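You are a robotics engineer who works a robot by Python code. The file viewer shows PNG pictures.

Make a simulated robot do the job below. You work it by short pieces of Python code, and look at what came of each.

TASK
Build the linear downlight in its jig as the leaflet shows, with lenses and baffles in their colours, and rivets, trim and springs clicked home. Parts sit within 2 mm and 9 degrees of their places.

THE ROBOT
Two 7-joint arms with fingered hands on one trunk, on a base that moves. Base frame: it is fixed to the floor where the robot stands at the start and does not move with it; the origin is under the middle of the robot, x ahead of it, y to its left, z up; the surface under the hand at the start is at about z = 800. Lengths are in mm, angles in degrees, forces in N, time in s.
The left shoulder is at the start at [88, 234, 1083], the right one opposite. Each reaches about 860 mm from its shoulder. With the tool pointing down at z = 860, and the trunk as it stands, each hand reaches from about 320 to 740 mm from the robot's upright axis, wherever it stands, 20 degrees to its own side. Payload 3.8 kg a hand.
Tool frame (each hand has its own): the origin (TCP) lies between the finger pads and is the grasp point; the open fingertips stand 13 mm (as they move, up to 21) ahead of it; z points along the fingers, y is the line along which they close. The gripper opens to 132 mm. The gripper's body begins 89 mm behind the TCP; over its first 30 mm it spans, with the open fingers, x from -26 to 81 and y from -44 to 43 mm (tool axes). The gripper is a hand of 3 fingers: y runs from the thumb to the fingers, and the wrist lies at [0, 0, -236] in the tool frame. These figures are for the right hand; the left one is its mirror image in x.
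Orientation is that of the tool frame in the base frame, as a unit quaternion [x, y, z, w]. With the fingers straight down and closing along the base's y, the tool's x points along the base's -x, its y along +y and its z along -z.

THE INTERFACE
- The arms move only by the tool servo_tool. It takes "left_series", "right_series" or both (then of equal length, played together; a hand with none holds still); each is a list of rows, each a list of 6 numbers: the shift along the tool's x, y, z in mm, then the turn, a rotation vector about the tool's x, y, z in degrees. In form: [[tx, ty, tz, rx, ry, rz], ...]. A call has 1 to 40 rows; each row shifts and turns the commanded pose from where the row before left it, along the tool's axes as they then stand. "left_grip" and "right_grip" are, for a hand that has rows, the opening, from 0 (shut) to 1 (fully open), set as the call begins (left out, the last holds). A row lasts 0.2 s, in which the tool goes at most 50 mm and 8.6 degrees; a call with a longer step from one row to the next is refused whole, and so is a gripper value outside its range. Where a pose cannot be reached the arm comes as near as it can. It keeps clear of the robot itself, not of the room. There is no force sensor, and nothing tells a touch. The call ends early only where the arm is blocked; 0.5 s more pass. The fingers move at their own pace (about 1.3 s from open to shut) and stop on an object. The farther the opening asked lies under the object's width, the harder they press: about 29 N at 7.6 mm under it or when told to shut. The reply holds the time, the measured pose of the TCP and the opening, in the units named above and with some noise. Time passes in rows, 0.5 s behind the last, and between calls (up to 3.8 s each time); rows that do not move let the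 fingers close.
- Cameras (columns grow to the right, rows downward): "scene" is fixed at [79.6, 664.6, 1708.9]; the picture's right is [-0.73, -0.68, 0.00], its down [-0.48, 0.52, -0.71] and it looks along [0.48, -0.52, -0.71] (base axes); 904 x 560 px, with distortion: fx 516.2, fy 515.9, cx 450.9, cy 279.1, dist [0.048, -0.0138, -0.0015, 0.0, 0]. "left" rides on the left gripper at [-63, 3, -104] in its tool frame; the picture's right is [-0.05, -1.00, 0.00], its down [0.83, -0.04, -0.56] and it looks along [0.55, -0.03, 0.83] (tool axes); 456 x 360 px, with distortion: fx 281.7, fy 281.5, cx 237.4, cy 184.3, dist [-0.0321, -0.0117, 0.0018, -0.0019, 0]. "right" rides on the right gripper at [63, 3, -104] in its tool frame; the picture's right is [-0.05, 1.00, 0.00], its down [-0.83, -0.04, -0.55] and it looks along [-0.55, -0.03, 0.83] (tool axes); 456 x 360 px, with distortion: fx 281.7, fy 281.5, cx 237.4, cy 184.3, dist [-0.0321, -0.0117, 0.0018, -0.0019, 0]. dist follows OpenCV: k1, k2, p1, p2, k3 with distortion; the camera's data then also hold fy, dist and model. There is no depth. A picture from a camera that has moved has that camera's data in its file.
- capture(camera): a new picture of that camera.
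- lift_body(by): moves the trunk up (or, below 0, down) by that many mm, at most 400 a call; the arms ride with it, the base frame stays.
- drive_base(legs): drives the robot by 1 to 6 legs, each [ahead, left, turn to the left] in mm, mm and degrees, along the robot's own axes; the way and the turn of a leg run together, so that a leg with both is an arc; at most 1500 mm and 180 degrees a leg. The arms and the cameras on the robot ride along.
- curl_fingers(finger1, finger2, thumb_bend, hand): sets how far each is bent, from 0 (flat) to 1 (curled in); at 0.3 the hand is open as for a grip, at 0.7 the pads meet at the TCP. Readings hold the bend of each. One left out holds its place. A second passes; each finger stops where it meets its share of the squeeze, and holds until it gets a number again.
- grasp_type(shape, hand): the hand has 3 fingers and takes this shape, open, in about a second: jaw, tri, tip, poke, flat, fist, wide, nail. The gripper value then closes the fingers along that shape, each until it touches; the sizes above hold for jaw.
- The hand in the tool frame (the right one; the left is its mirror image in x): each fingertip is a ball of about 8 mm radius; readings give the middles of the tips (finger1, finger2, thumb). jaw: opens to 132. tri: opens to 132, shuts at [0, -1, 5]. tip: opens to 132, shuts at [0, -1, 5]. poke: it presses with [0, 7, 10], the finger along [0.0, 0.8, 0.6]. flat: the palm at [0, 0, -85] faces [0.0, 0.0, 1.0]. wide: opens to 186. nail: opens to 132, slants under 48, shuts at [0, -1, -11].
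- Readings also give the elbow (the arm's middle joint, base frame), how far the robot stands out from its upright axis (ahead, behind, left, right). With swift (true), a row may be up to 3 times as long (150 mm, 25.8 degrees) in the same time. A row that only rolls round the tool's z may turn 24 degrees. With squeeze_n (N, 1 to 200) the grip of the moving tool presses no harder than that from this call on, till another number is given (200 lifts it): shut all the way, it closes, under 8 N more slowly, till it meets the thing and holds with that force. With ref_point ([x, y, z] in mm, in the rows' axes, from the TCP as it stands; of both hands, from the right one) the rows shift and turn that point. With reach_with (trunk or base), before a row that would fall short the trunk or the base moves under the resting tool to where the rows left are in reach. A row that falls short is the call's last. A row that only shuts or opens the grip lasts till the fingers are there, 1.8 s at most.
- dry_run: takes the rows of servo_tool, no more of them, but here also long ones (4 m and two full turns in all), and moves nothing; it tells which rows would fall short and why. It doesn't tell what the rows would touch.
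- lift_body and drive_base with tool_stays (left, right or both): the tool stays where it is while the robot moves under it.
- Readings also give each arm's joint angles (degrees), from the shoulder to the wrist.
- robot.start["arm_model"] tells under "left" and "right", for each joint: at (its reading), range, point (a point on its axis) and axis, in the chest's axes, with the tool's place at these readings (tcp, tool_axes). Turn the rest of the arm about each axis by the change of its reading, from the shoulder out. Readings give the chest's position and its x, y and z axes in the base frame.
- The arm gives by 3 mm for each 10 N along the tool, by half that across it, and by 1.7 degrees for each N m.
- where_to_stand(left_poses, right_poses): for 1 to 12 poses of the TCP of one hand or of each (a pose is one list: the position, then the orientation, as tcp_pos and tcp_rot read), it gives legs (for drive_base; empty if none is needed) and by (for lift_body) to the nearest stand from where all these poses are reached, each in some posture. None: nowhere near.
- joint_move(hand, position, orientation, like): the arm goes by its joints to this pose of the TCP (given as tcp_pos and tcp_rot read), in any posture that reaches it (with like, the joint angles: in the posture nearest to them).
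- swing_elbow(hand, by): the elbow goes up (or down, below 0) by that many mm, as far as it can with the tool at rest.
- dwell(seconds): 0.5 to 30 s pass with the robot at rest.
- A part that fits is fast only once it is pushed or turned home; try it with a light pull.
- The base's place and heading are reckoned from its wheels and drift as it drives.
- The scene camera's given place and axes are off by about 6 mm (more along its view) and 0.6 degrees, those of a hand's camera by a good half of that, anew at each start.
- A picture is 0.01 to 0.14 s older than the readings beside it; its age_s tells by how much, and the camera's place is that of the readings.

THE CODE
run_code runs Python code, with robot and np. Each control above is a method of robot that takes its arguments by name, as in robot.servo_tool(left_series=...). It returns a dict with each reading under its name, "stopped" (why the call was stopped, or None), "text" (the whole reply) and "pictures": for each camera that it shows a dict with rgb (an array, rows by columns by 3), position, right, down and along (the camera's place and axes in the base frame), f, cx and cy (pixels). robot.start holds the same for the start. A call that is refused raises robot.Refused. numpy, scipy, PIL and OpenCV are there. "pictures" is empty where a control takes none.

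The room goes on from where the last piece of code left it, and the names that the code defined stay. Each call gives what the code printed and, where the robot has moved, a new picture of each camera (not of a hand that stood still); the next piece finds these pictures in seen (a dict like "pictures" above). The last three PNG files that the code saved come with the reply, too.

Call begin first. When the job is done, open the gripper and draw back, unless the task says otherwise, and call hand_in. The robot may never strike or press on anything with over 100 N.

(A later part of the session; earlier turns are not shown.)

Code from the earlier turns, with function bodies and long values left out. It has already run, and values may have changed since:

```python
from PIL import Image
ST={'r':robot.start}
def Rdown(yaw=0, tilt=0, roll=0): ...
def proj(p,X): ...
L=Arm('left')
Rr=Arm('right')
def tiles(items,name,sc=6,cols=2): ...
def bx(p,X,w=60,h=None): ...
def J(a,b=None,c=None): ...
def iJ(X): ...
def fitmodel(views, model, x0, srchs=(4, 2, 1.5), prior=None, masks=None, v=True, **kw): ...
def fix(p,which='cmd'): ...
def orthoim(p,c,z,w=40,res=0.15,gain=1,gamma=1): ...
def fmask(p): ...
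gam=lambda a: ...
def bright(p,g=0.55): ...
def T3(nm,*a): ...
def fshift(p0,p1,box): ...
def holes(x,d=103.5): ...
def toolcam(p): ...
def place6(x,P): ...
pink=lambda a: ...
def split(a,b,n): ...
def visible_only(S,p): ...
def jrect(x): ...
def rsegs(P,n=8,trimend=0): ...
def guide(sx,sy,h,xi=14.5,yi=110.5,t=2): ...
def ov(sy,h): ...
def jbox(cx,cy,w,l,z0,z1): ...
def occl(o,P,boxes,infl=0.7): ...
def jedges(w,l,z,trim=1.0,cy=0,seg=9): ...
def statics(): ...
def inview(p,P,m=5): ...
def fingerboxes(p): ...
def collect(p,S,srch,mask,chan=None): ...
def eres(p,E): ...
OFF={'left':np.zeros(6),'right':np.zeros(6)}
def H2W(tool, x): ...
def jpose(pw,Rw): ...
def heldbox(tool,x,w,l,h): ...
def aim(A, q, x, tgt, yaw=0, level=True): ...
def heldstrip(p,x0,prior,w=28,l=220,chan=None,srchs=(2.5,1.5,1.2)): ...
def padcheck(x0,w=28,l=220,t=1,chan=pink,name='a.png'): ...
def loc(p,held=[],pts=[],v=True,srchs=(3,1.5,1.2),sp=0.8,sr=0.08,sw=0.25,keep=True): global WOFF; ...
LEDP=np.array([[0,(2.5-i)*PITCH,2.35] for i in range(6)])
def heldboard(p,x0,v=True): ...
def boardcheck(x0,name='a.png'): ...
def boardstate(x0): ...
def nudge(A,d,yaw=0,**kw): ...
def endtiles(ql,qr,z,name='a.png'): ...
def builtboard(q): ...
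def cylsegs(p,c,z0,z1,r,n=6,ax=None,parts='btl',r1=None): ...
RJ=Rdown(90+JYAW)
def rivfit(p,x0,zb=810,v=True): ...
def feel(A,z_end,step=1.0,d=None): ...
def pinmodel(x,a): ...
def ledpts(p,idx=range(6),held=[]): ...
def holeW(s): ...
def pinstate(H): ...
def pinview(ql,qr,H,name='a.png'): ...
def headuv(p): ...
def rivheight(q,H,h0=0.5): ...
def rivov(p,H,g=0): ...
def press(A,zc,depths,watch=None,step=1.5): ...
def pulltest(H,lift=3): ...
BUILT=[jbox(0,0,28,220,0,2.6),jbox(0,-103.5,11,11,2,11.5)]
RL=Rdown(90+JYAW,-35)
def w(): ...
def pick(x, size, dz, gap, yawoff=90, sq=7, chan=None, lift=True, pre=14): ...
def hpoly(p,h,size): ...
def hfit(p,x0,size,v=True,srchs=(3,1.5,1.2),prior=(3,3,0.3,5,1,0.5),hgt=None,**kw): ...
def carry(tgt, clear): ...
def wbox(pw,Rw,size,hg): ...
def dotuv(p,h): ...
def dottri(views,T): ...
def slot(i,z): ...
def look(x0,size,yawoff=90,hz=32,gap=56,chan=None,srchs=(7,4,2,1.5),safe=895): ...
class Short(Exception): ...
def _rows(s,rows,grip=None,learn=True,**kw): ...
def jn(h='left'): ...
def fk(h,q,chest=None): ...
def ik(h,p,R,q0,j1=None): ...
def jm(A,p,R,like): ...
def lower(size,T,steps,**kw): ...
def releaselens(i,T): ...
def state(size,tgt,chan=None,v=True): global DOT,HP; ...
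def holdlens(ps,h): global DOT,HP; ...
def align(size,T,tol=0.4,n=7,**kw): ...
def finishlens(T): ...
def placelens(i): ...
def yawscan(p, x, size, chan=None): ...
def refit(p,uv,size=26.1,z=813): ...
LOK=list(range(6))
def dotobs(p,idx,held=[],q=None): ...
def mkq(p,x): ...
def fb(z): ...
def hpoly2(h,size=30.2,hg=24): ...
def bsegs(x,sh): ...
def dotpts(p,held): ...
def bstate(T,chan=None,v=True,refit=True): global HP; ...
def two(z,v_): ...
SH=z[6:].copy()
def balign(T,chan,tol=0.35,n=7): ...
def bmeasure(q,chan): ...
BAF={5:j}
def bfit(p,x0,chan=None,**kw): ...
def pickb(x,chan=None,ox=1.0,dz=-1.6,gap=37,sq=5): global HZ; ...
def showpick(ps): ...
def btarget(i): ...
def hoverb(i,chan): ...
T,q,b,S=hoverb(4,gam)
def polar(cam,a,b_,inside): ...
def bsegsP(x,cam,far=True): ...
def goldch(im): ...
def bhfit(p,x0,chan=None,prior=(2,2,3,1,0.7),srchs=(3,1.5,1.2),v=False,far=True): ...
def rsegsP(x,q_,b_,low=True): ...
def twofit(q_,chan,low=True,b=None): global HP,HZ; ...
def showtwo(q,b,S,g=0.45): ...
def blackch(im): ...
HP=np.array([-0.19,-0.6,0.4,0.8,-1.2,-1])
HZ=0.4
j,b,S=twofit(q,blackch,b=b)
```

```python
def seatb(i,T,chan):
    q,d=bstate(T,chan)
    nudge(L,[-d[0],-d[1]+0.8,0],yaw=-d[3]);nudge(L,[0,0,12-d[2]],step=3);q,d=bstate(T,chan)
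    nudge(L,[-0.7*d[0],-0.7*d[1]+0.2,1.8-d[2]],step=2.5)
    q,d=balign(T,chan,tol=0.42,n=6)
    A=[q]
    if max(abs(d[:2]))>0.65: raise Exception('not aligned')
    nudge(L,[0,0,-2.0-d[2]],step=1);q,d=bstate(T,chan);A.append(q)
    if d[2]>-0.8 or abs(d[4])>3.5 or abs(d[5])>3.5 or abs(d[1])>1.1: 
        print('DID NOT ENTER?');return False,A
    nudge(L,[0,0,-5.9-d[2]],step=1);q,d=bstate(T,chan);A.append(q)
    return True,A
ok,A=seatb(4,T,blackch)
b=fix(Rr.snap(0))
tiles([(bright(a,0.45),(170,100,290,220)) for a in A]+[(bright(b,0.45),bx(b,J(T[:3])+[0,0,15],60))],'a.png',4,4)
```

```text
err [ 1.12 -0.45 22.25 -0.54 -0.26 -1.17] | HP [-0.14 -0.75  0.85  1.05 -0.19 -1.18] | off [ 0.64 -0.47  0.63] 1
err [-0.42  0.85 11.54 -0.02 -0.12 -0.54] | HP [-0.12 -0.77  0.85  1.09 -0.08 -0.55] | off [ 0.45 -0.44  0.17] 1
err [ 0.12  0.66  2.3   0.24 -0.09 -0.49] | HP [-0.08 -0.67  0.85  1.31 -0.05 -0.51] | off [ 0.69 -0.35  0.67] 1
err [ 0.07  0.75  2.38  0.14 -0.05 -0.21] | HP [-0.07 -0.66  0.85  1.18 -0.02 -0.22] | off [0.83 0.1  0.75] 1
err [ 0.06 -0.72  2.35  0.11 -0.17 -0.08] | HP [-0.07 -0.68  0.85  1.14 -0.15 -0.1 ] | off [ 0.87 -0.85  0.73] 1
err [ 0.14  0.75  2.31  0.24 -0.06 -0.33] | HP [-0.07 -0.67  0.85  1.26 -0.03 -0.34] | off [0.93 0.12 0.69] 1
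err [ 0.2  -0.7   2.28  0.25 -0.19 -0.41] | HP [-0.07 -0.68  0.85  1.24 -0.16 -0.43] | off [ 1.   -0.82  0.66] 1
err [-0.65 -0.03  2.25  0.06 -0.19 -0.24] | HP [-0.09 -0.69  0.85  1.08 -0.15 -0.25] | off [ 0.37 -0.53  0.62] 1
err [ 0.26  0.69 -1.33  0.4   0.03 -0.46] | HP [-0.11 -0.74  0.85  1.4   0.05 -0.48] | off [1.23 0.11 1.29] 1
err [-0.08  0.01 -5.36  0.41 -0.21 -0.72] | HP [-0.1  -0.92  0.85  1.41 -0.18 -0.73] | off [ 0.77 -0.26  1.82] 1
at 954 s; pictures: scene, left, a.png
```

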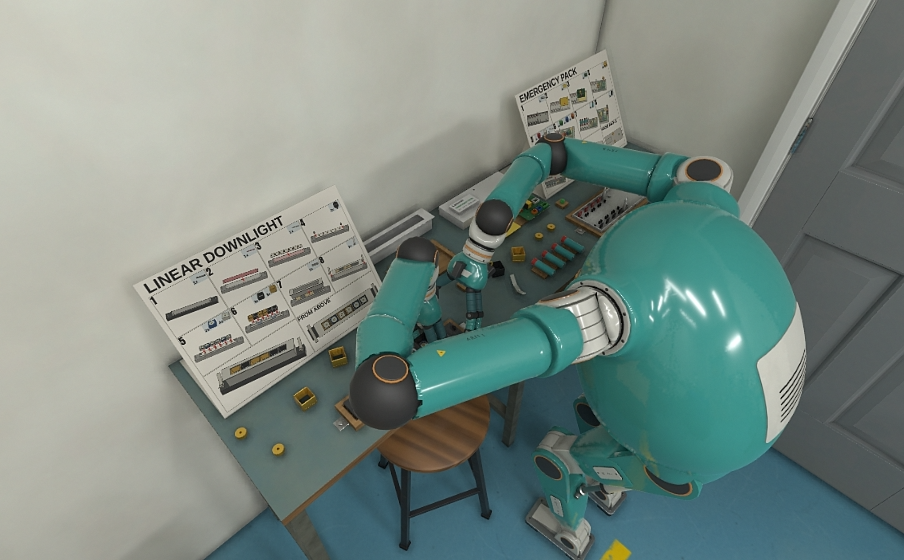

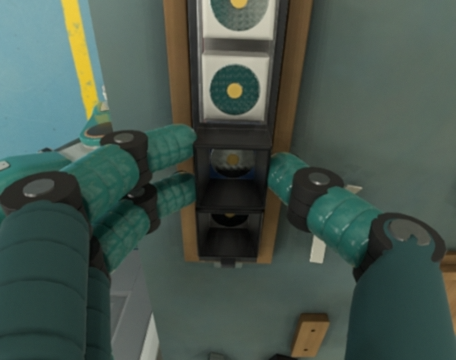

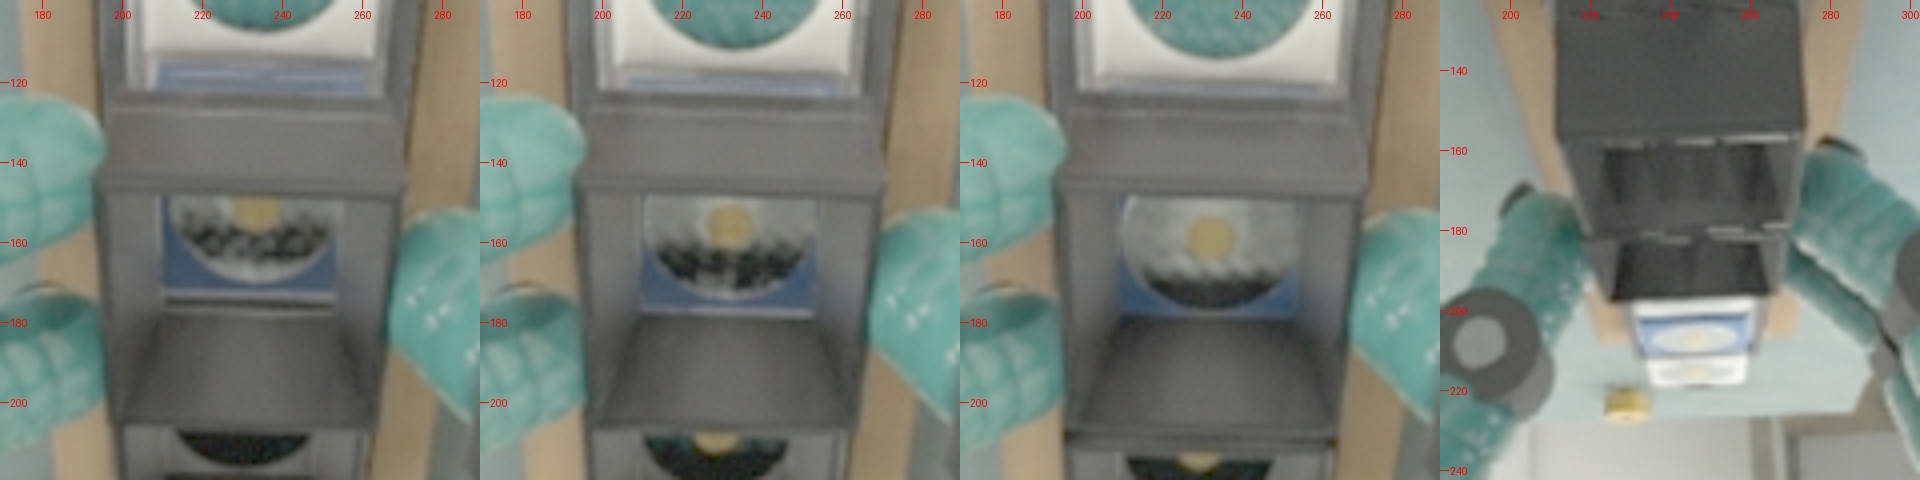

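```python
def releaseb(i,T,chan,right=True):
    global HP,HZ
    L.grip(37,n=4);q,d=bstate(T,chan)
    if right: j,b,S=twofit(q,chan,low=False)
    else:
        # top height is known once seated: slide along the view ray to it
        pw,Rw=H2W(q['tool'],HP);j=jpose(pw,Rw);o=iJ(q['position']);j[:3]=o+(j[:3]-o)*(33.85-o[2])/(j[2]-o[2]);print('top',j)
    L.by([0,0,25],step=4,learn=False,q=True)
    BAF[i]=j;BUILT.append(jbox(j[0],j[1],31,31,10,34));LOK.remove(i);print('off nominal',j[:2]-LEDP[i][:2])
def parkR(far=False):
    Rr.go(Rr.p+[0,-15,40],RL,q=True);Rr.go([575,0,960],RL,q=True);Rr.go([630,-260,960],RL,q=True)
    if far:Rr.go([600,-400,1000],Rdown(60,-20))
releaseb(4,T,blackch)
parkR(True)
L.go([L.p[0],L.p[1],905],RJ,grip=50/132,q=True);L.go([620,-130,905],RJ,q=True);L.go([620,-135,880],RJ,q=True);p=fix(L.snap());jn()
Image.fromarray(orthoim(p,[610,-135],823.3,w=80,res=0.16,gamma=0.5)).save('a.png')
```

```text
gap 35.3 [[-11.3, 26.3, 5.0], [12.2, 26.4, 5.8], [-0.2, -26.8, 3.6]]
err [-0.3  -0.25 -5.98  0.32 -0.19 -0.47] | HP [-0.26 -1.26  0.85  1.33 -0.18 -0.47] | off [ 0.81 -0.2   1.21] 1
fit [-0.27 -1.26  1.34 -0.18 -0.47] n 156 med|r| 0.18
fit [ 0.95 -0.  ] n 24 med|r| 0.04
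fit [-0.17 -0.8   0.82 -0.21 -0.13] n 163 med|r| 0.15
HP [-0.17 -0.8   1.8   0.82 -0.21 -0.13] top [  0.1  -48.12  33.96   0.34  -0.21  -0.13]
off nominal [ 0.1  -0.23]
r cmd [ 599.86 -400.03  999.94] meas-cmd [-1.96  0.13 -0.64] rot [-0.11 -0.03  0.11] gap 131.3 t 962.8
[112.3, 32.1, -66.0, 105.1, -89.3, 97.7, 94.5] [627.4, 162.4, 1078.8]
at 967 s; pictures: scene, right, left, a.png
```

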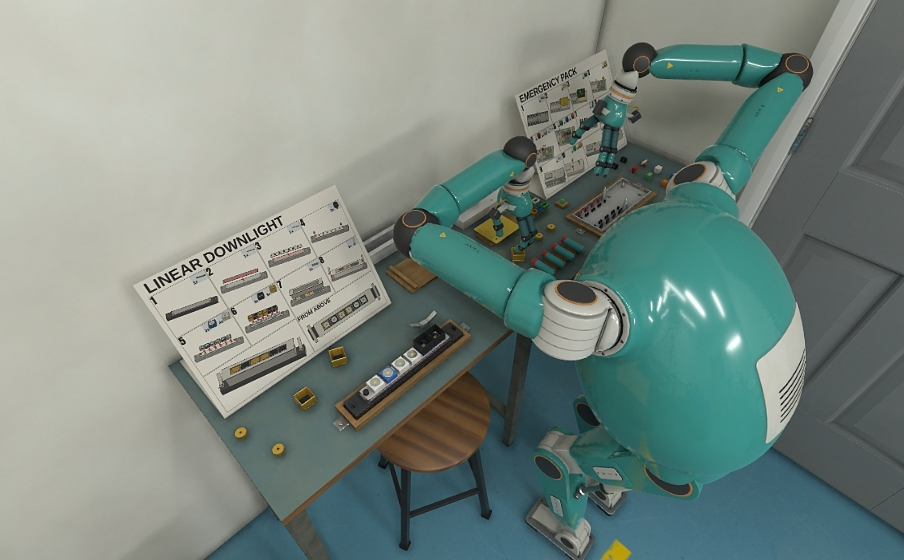

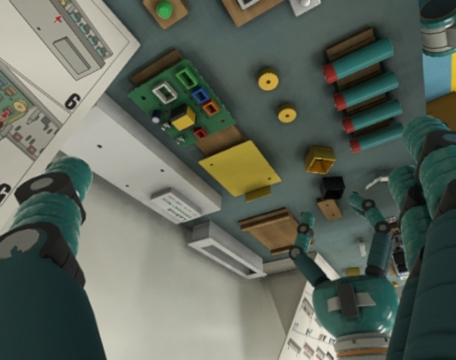

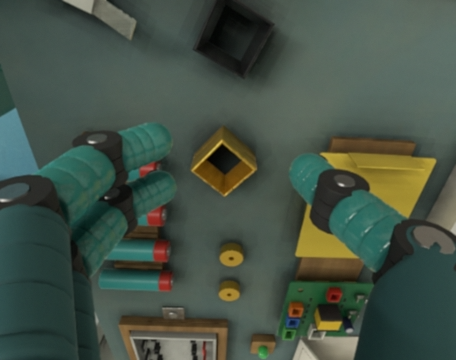

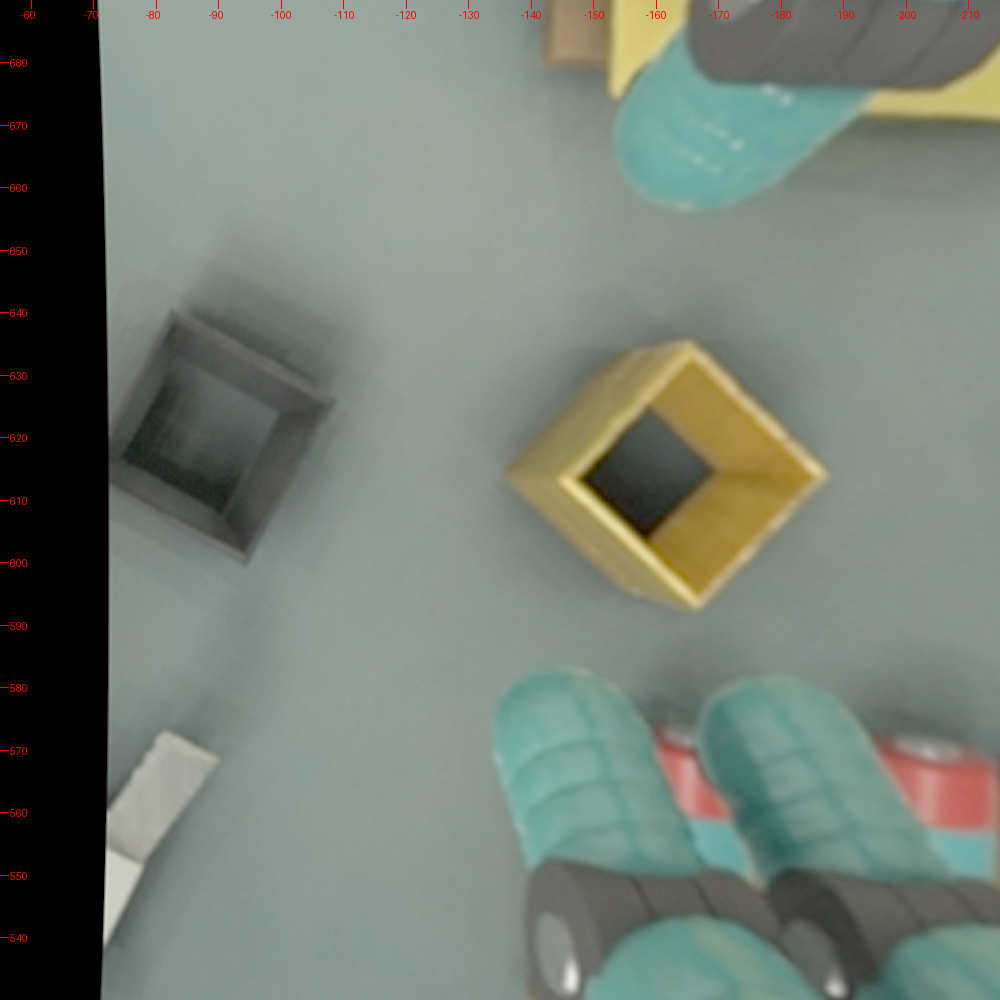

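```python
def bfit(p,x0,chan=None,**kw):
    x0=np.array(x0,float)
    x=fitmodel([p],lambda x,_:bsegsP([x[0],x[1],x0[2],x[2],0,0],p),x0[[0,1,3]],chan=chan,**kw)
    return np.array([x[0],x[1],x0[2],x[2]])
x=np.array([613.8,-166,823.1,-43.8])
print(L.dry([613.8,-166,821],Rdown(46.2)))
L.go([613.8,-166,880],Rdown(46.2),q=True)
HP,ps=pickb(x,goldch,ox=1.0,gap=37,dz=-1.4);showpick(ps)
```

```text
every row is in reach
gap 37.0 [[-12.4, 27.0, 5.9], [12.8, 26.5, 4.6], [-0.7, -27.0, 3.9]]
fit [ 613.84 -166.53  -43.95] n 168 med|r| 0.15
fit [ 614.31 -165.86  -43.94] n 175 med|r| 0.23
part in tool [ 0.19 -0.17 -1.4 ] yaw 0.009649690528362953
fit [ 613.97 -166.13  -43.96] n 174 med|r| 0.19
part in tool [ 1.19 -0.12 -1.4 ]
gap 28.6 [[-12.2, 21.6, 5.4], [12.4, 21.4, 4.7], [0.6, -22.5, 4.2]]
fit [ 0.59 -1.42  0.63  0.29 -0.84] n 163 med|r| 0.07
fit [ 0.68 -1.36  0.31  0.27  0.43] n 180 med|r| 0.1
gap 28.6
at 979 s; pictures: scene, left, a.png
```

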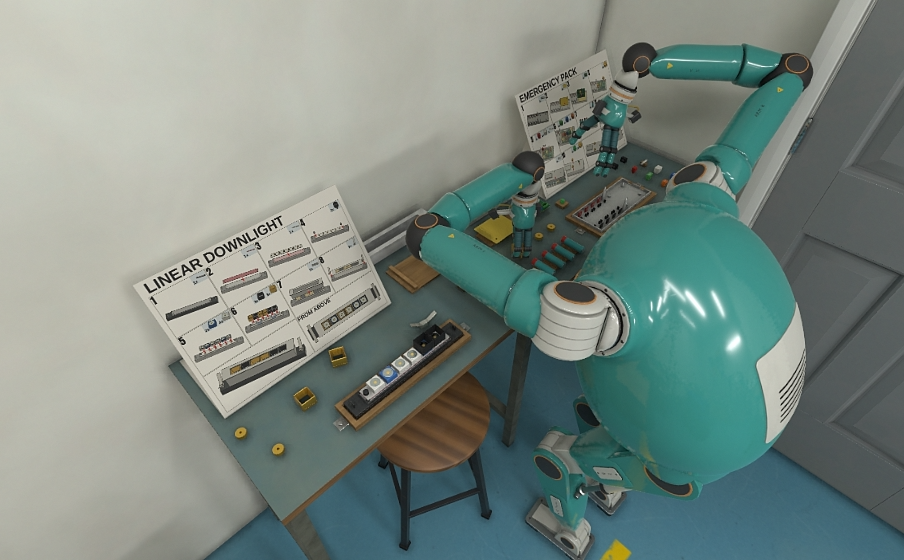

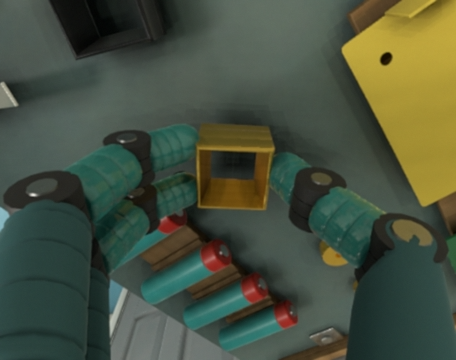

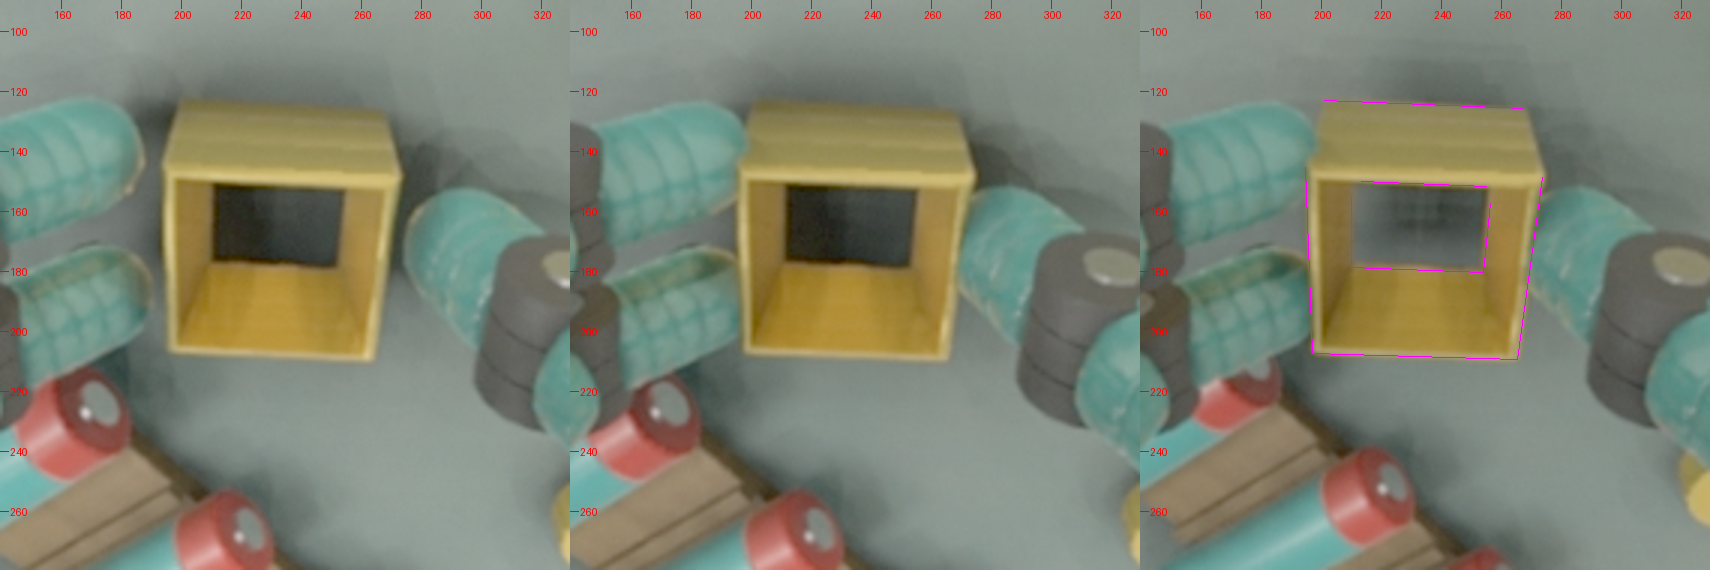

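```python
def hoverb(i,chan):
    T=btarget(i);carry(T[:3]+[0,0,SH[1]],21);jn()
    if Rr.p[1]<-300: Rr.go([630,-260,960],RL,q=True)
    Rr.go([575,0,960],RL,q=True);Rr.go(J(0,T[1]-66,80),RL,q=True);Rr.go(J(0,T[1]-62,54),RL,step=15,q=True)
    q,d=bstate(T,chan);j,b,S=twofit(q,chan)
    return T,q,b,S
T,q,b,S=hoverb(3,goldch);showtwo(q,b,S,0.7)
```

```text
[80.0, 112.1, -50.3, 135.4, -74.8, 79.2, 45.0] [351.4, 452.9, 1173.8]
err [ 0.18 -0.74 21.66 -0.39 -0.59 -0.51] | HP [ 0.43 -1.24  1.1   0.36 -0.61 -0.54] | off [ 0.22 -0.64  0.61] 1
fit [ 0.42 -1.24  0.4  -0.62 -0.7 ] n 168 med|r| 0.13
fit [-0.26 -0.6 ] n 66 med|r| 0.19
fit [ 0.41 -1.37  0.45 -0.59 -0.71] n 168 med|r| 0.15
HP [ 0.41 -1.37  0.84  0.45 -0.59 -0.71] top [ -0.05 -16.96  60.39  -0.04  -0.57  -0.67]
at 990 s; pictures: scene, right, left, a.png
```

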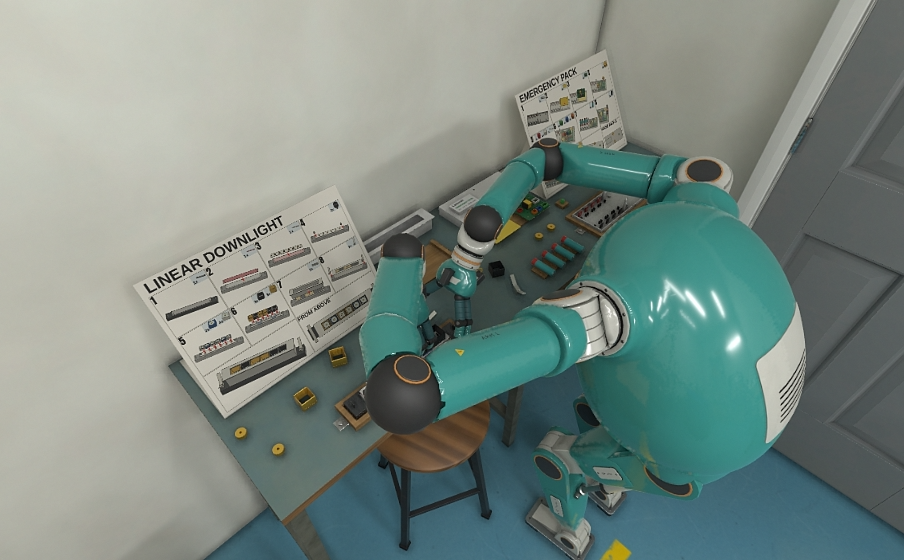

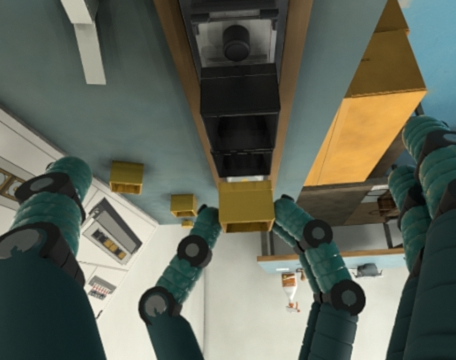

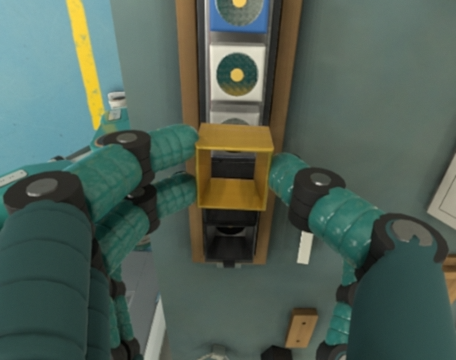

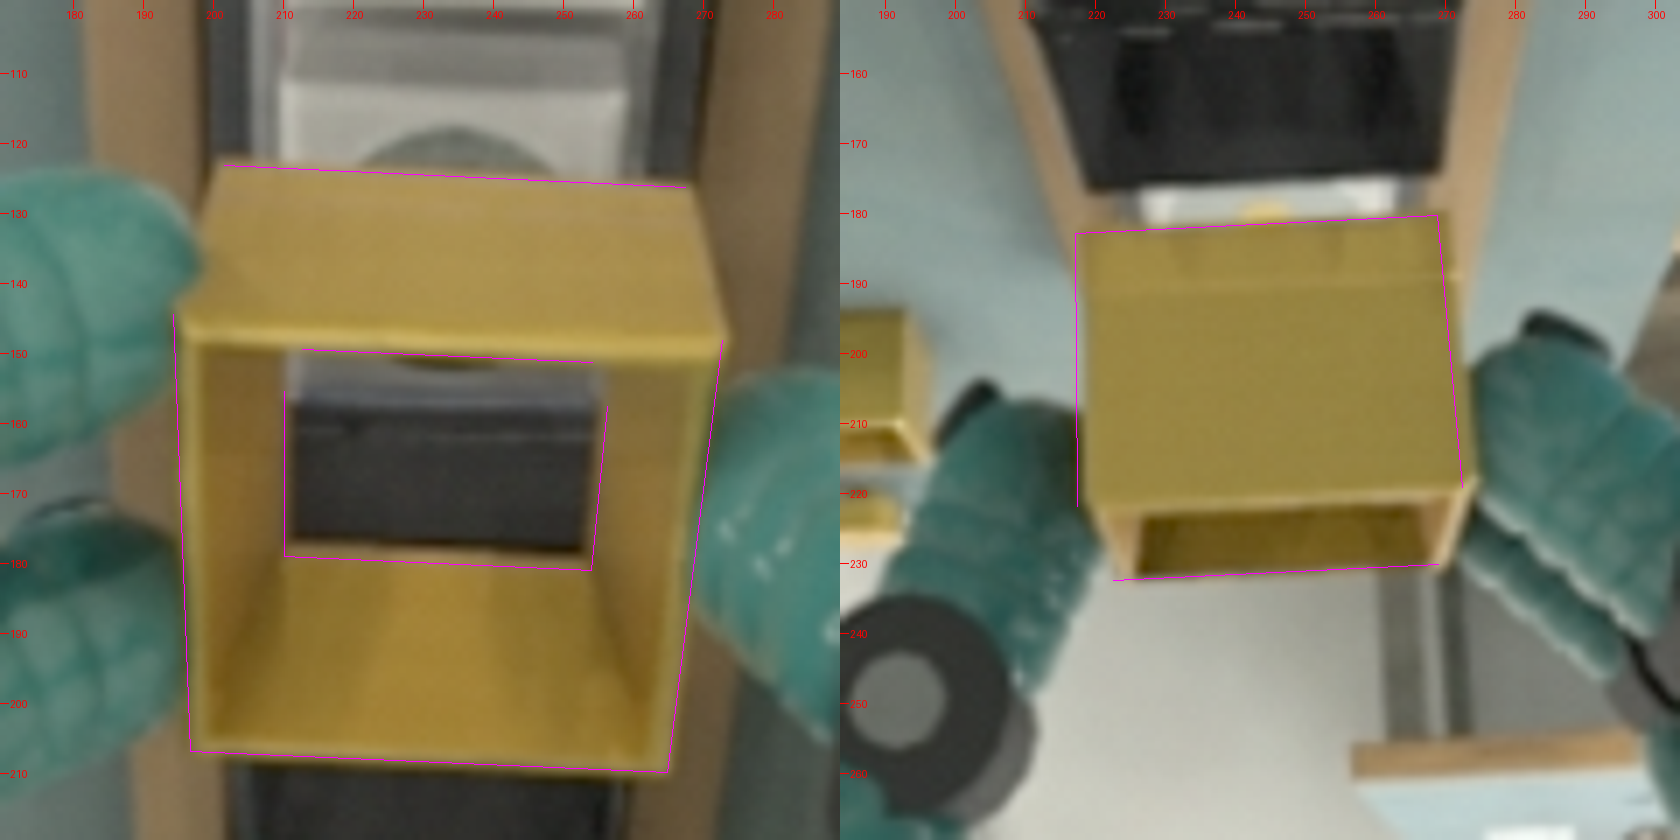

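```python
def seatb(i,T,chan):
    q,d=bstate(T,chan)
    nudge(L,[-d[0],-d[1]+0.8,0],yaw=-d[3]);nudge(L,[0,0,12-d[2]],step=3);q,d=bstate(T,chan)
    nudge(L,[-0.7*d[0],-0.7*d[1]+0.2,1.8-d[2]],step=2.5)
    q,d=balign(T,chan,tol=0.5,n=5)
    A=[q]
    if max(abs(d[:2]))>0.8: raise Exception('not aligned')
    nudge(L,[-0.3*d[0],-0.3*d[1],-2.4-d[2]],step=1);q,d=bstate(T,chan);A.append(q)
    if d[2]>-0.8 or abs(d[4])>3.5 or abs(d[5])>3.5 or abs(d[1])>1.1: 
        print('DID NOT ENTER?');return False,A
    nudge(L,[0,0,-5.9-d[2]],step=1);q,d=bstate(T,chan);A.append(q)
    return True,A
def showseat(A,T,g=0.6):
    b=fix(Rr.snap(0));tiles([(bright(a,g),(170,100,290,220)) for a in A]+[(bright(b,g),bx(b,J(T[:3])+[0,0,15],60))],'a.png',4,4)
ok,A=seatb(3,T,goldch);showseat(A,T)
```

```text
err [ 0.24 -0.87 21.37 -0.34 -0.49 -0.82] | HP [ 0.4  -1.37  0.84  0.46 -0.51 -0.85] | off [ 0.19 -0.67  0.58] 1
err [-0.18  1.06 12.29 -0.02 -0.33 -0.85] | HP [ 0.35 -1.36  0.84  0.32 -0.37 -0.88] | off [ 0.05 -0.49  0.86] 1
err [ 0.4   1.32  2.29 -0.4   0.43 -0.64] | HP [ 0.47 -1.28  0.84 -0.08  0.38 -0.67] | off [ 0.49 -0.1   1.36] 1
err [-0.03 -0.41  2.46 -0.55  0.45 -0.43] | HP [ 0.51 -1.3   0.84 -0.21  0.39 -0.44] | off [ 0.45 -0.62  1.52] 1
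err [-0.18 -0.24 -2.9  -0.71  0.89 -0.21] | HP [ 0.54 -1.27  0.84 -0.39  0.82 -0.23] | off [ 0.33 -0.79  1.02] 1
err [-0.03 -0.58 -4.95 -0.23 -0.17  0.03] | HP [ 0.51 -1.39  0.84  0.07 -0.24  0.  ] | off [ 0.62 -0.58  1.97] 1
at 999 s; pictures: scene, left, a.png
```

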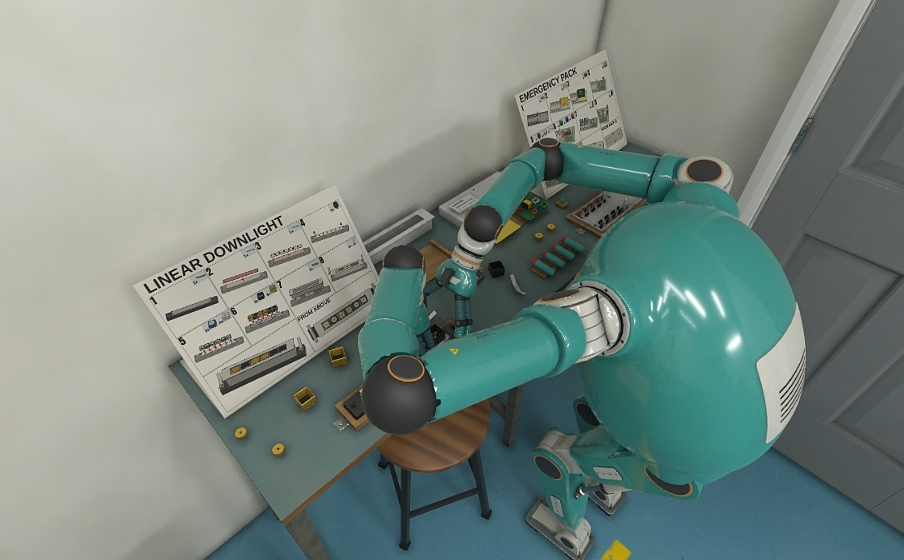

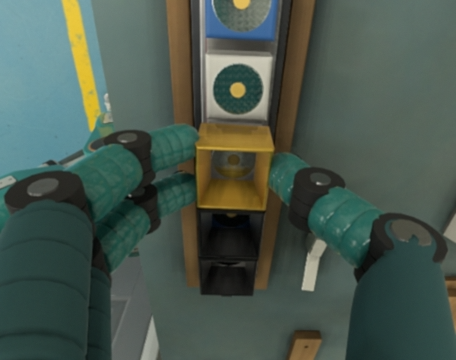

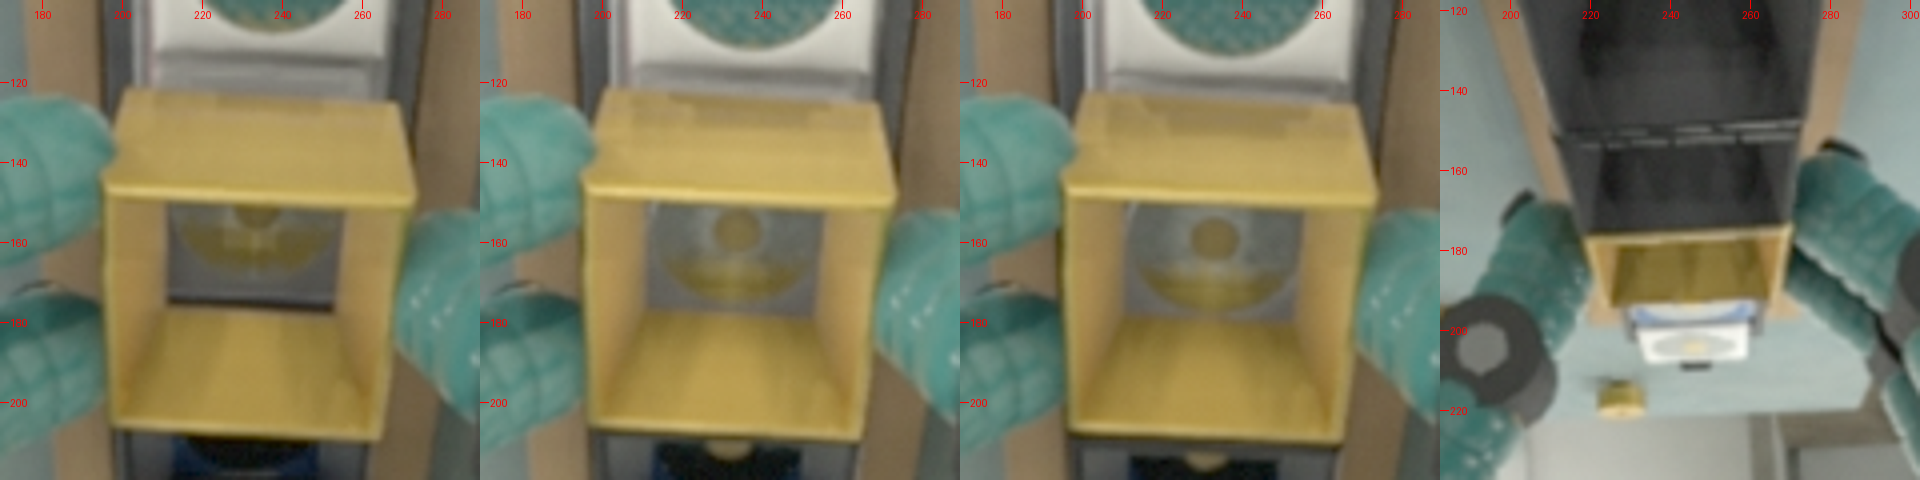

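```python
releaseb(3,T,goldch)
Rr.go(Rr.p+[0,-15,40],RL,q=True);Rr.go([575,0,960],RL,q=True)
L.go([L.p[0],L.p[1],905],RJ,grip=37/132,q=True);L.go([690,348,905],Rdown(64.4),q=True);L.go([693,348,870],Rdown(64.4),q=True);p=fix(L.snap());jn()
x=bfit(p,[697,345.6,823.1,-25.6],goldch,srchs=(6,3,1.5))
a=orthoim(p,[705,345],823.1,w=55,res=0.16,gamma=0.7);c=orthoim(p,[705,345],800,w=55,res=0.16,gamma=0.7)
Image.fromarray(np.hstack([a,c])).save('a.png')
```

```text
gap 36.9 [[-11.9, 25.9, 4.6], [12.7, 27.5, 5.7], [0.9, -28.0, 4.0]]
err [-0.07 -0.99 -5.77  0.28 -0.27  0.53] | HP [ 0.63 -1.79  0.84  0.56 -0.34  0.51] | off [ 0.66 -0.55  1.15] 1
fit [ 0.63 -1.8   0.56 -0.35  0.53] n 180 med|r| 0.1
fit [1.07 0.  ] n 24 med|r| 0.17
fit [ 0.7  -1.28 -0.07 -0.33  0.65] n 190 med|r| 0.18
HP [ 0.7  -1.28  1.91 -0.07 -0.33  0.65] top [  0.21 -16.7   34.29  -0.09  -0.25   0.67]
off nominal [ 0.21 -0.73]
[84.0, 98.9, -57.8, 101.1, -80.3, 84.6, -0.1] [412.3, 448.7, 1128.6]
fit [696.94 346.96 -25.29] n 150 med|r| 0.22
at 1008 s; pictures: scene, right, left, a.png
```

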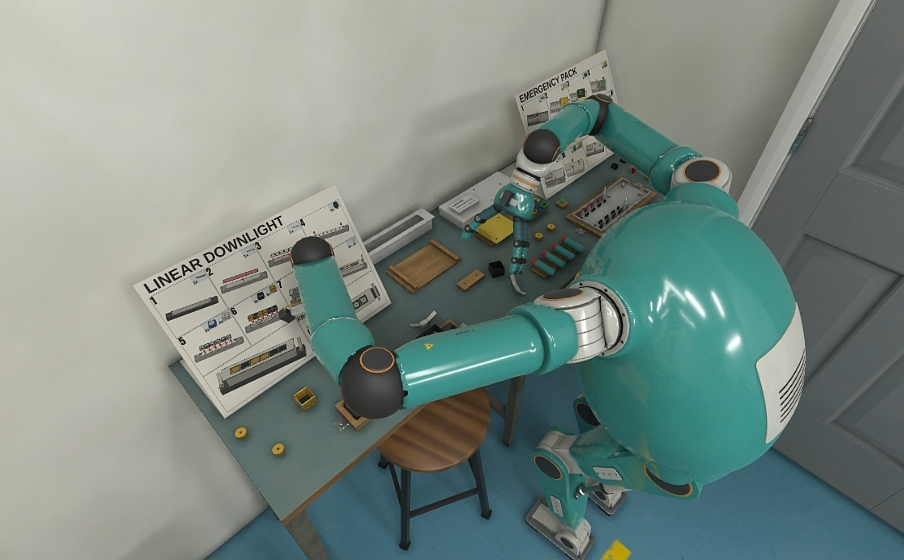

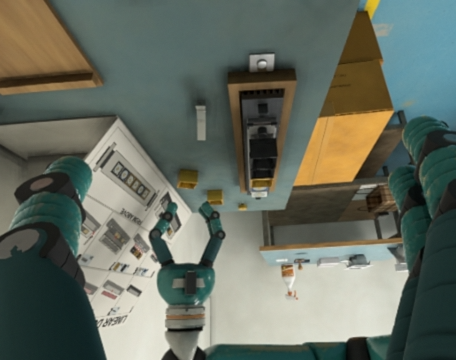

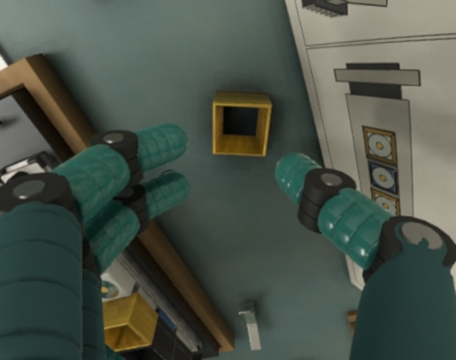

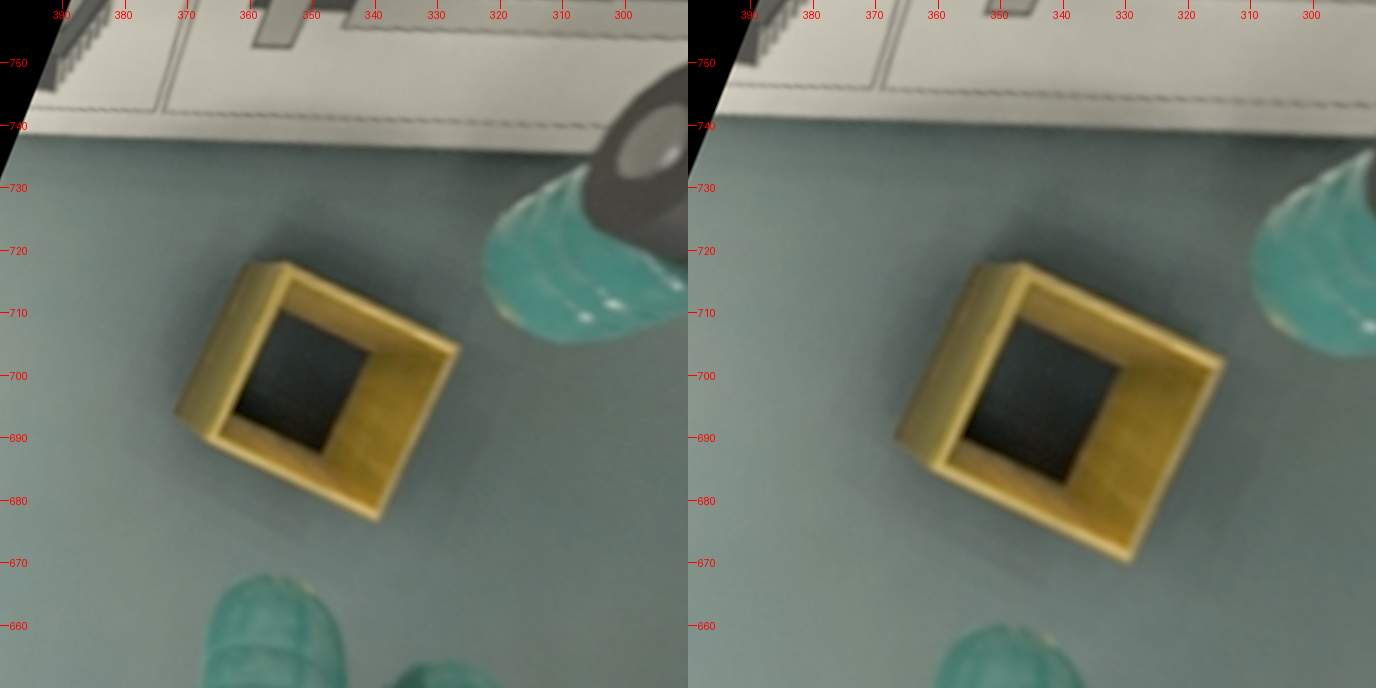

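```python
HP,ps=pickb(x,goldch,ox=1.0,gap=36,dz=-1.4)
assert 25<ST['r']['left_finger_gap']<31 and abs(HP[3])<4
L.go([L.p[0]-10,L.p[1],885],q=True,step=15)
T,q,b,S=hoverb(2,goldch);showtwo(q,b,S,0.7)
```

```text
gap 35.5 [[-11.5, 27.0, 5.0], [12.0, 25.8, 4.9], [-0.5, -26.6, 3.7]]
fit [697.79 347.68 -24.93] n 171 med|r| 0.14
fit [697.28 347.22 -25.31] n 176 med|r| 0.33
part in tool [ 1.63 -0.03 -1.4 ] yaw -0.37973198647806683
gap 29.3 [[-11.5, 21.4, 4.8], [12.5, 21.9, 5.2], [0.8, -23.2, 4.0]]
fit [ 0.11 -2.07  1.36  0.14 -0.34] n 161 med|r| 0.09
fit [ 0.08 -2.02  1.26  0.23  0.22] n 174 med|r| 0.14
gap 29.3
[79.9, 117.6, -53.6, 132.2, -72.9, 76.6, 35.6] [327.5, 451.1, 1188.4]
err [-1.02 -1.02 21.72 -0.29 -1.12 -0.96] | HP [-0.59 -1.88  1.1   1.78 -1.11 -1.04] | off [-0.67 -0.66  0.68] 1
fit [-0.6  -1.88  1.84 -1.12 -1.18] n 167 med|r| 0.13
fit [-0.16 -0.24] n 65 med|r| 0.28
fit [-0.62 -1.97  1.93 -1.13 -1.24] n 170 med|r| 0.14
HP [-0.62 -1.97  0.94  1.93 -1.13 -1.24] top [-1.26 15.12 60.54  0.63 -1.15 -1.15]
at 1024 s; pictures: scene, right, left, a.png
```

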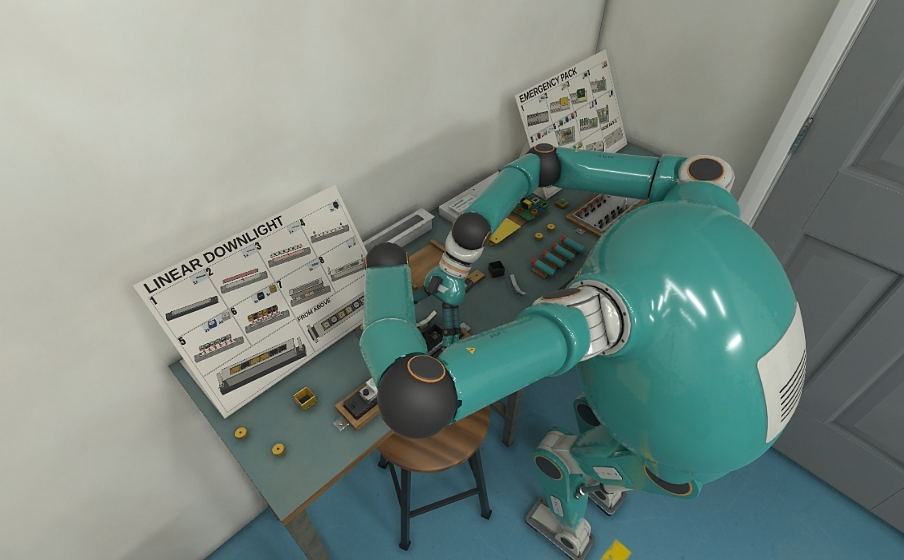

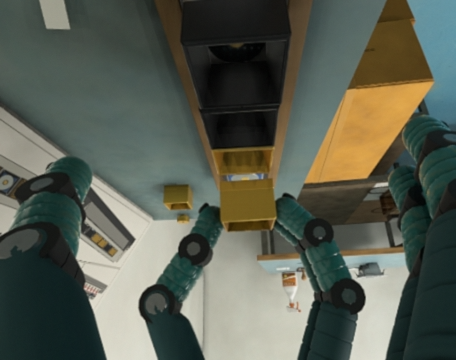

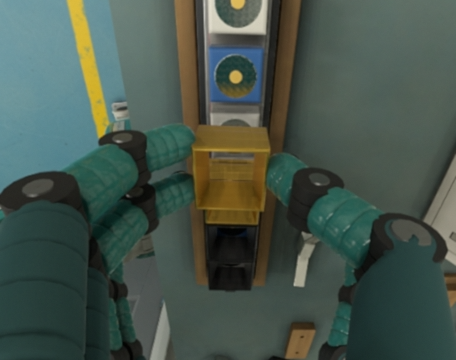

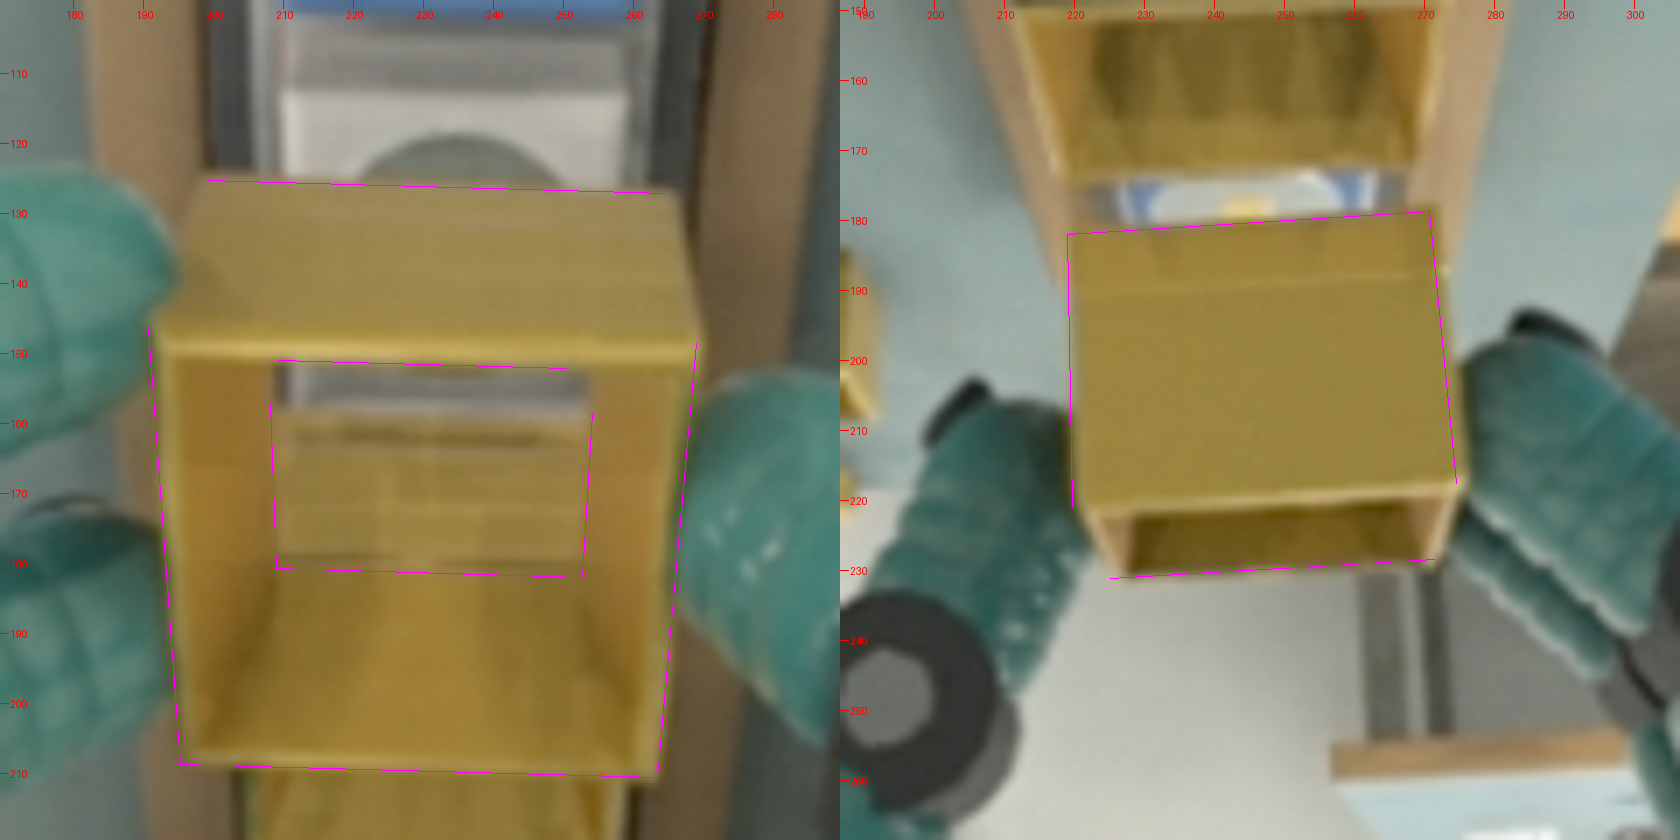

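```python
ok,A=seatb(2,T,goldch);showseat(A,T)
```

```text
err [-0.94 -1.1  21.52 -0.27 -1.08 -0.96] | HP [-0.47 -1.96  0.94  1.8  -1.05 -1.03] | off [-0.7  -0.67  0.64] 1
err [ 0.75  0.72 11.86 -0.84 -0.72 -0.13] | HP [-0.32 -1.96  0.94  1.16 -0.72 -0.18] | off [ 0.22 -0.94  0.51] 1
err [ 0.23  0.05  1.94 -0.63 -0.63 -0.47] | HP [-0.33 -1.99  0.94  1.36 -0.63 -0.53] | off [ 0.09 -1.31  0.65] 1
err [ 0.11  0.49  1.97  0.39 -0.63 -0.6 ] | HP [-0.34 -1.99  0.94  1.45 -0.64 -0.64] | off [ 0.04 -0.82  0.69] 1
err [ 0.23  0.94 -2.87  0.38 -0.15 -0.62] | HP [-0.35 -1.9   0.94  1.41 -0.17 -0.67] | off [ 0.22 -0.52  0.21] 1
err [ 0.28  0.49 -5.46  0.61 -0.44 -0.07] | HP [-0.28 -2.23  0.94  1.61 -0.47 -0.13] | off [ 0.42 -0.54  0.66] 1
at 1033 s; pictures: scene, left, a.png
```

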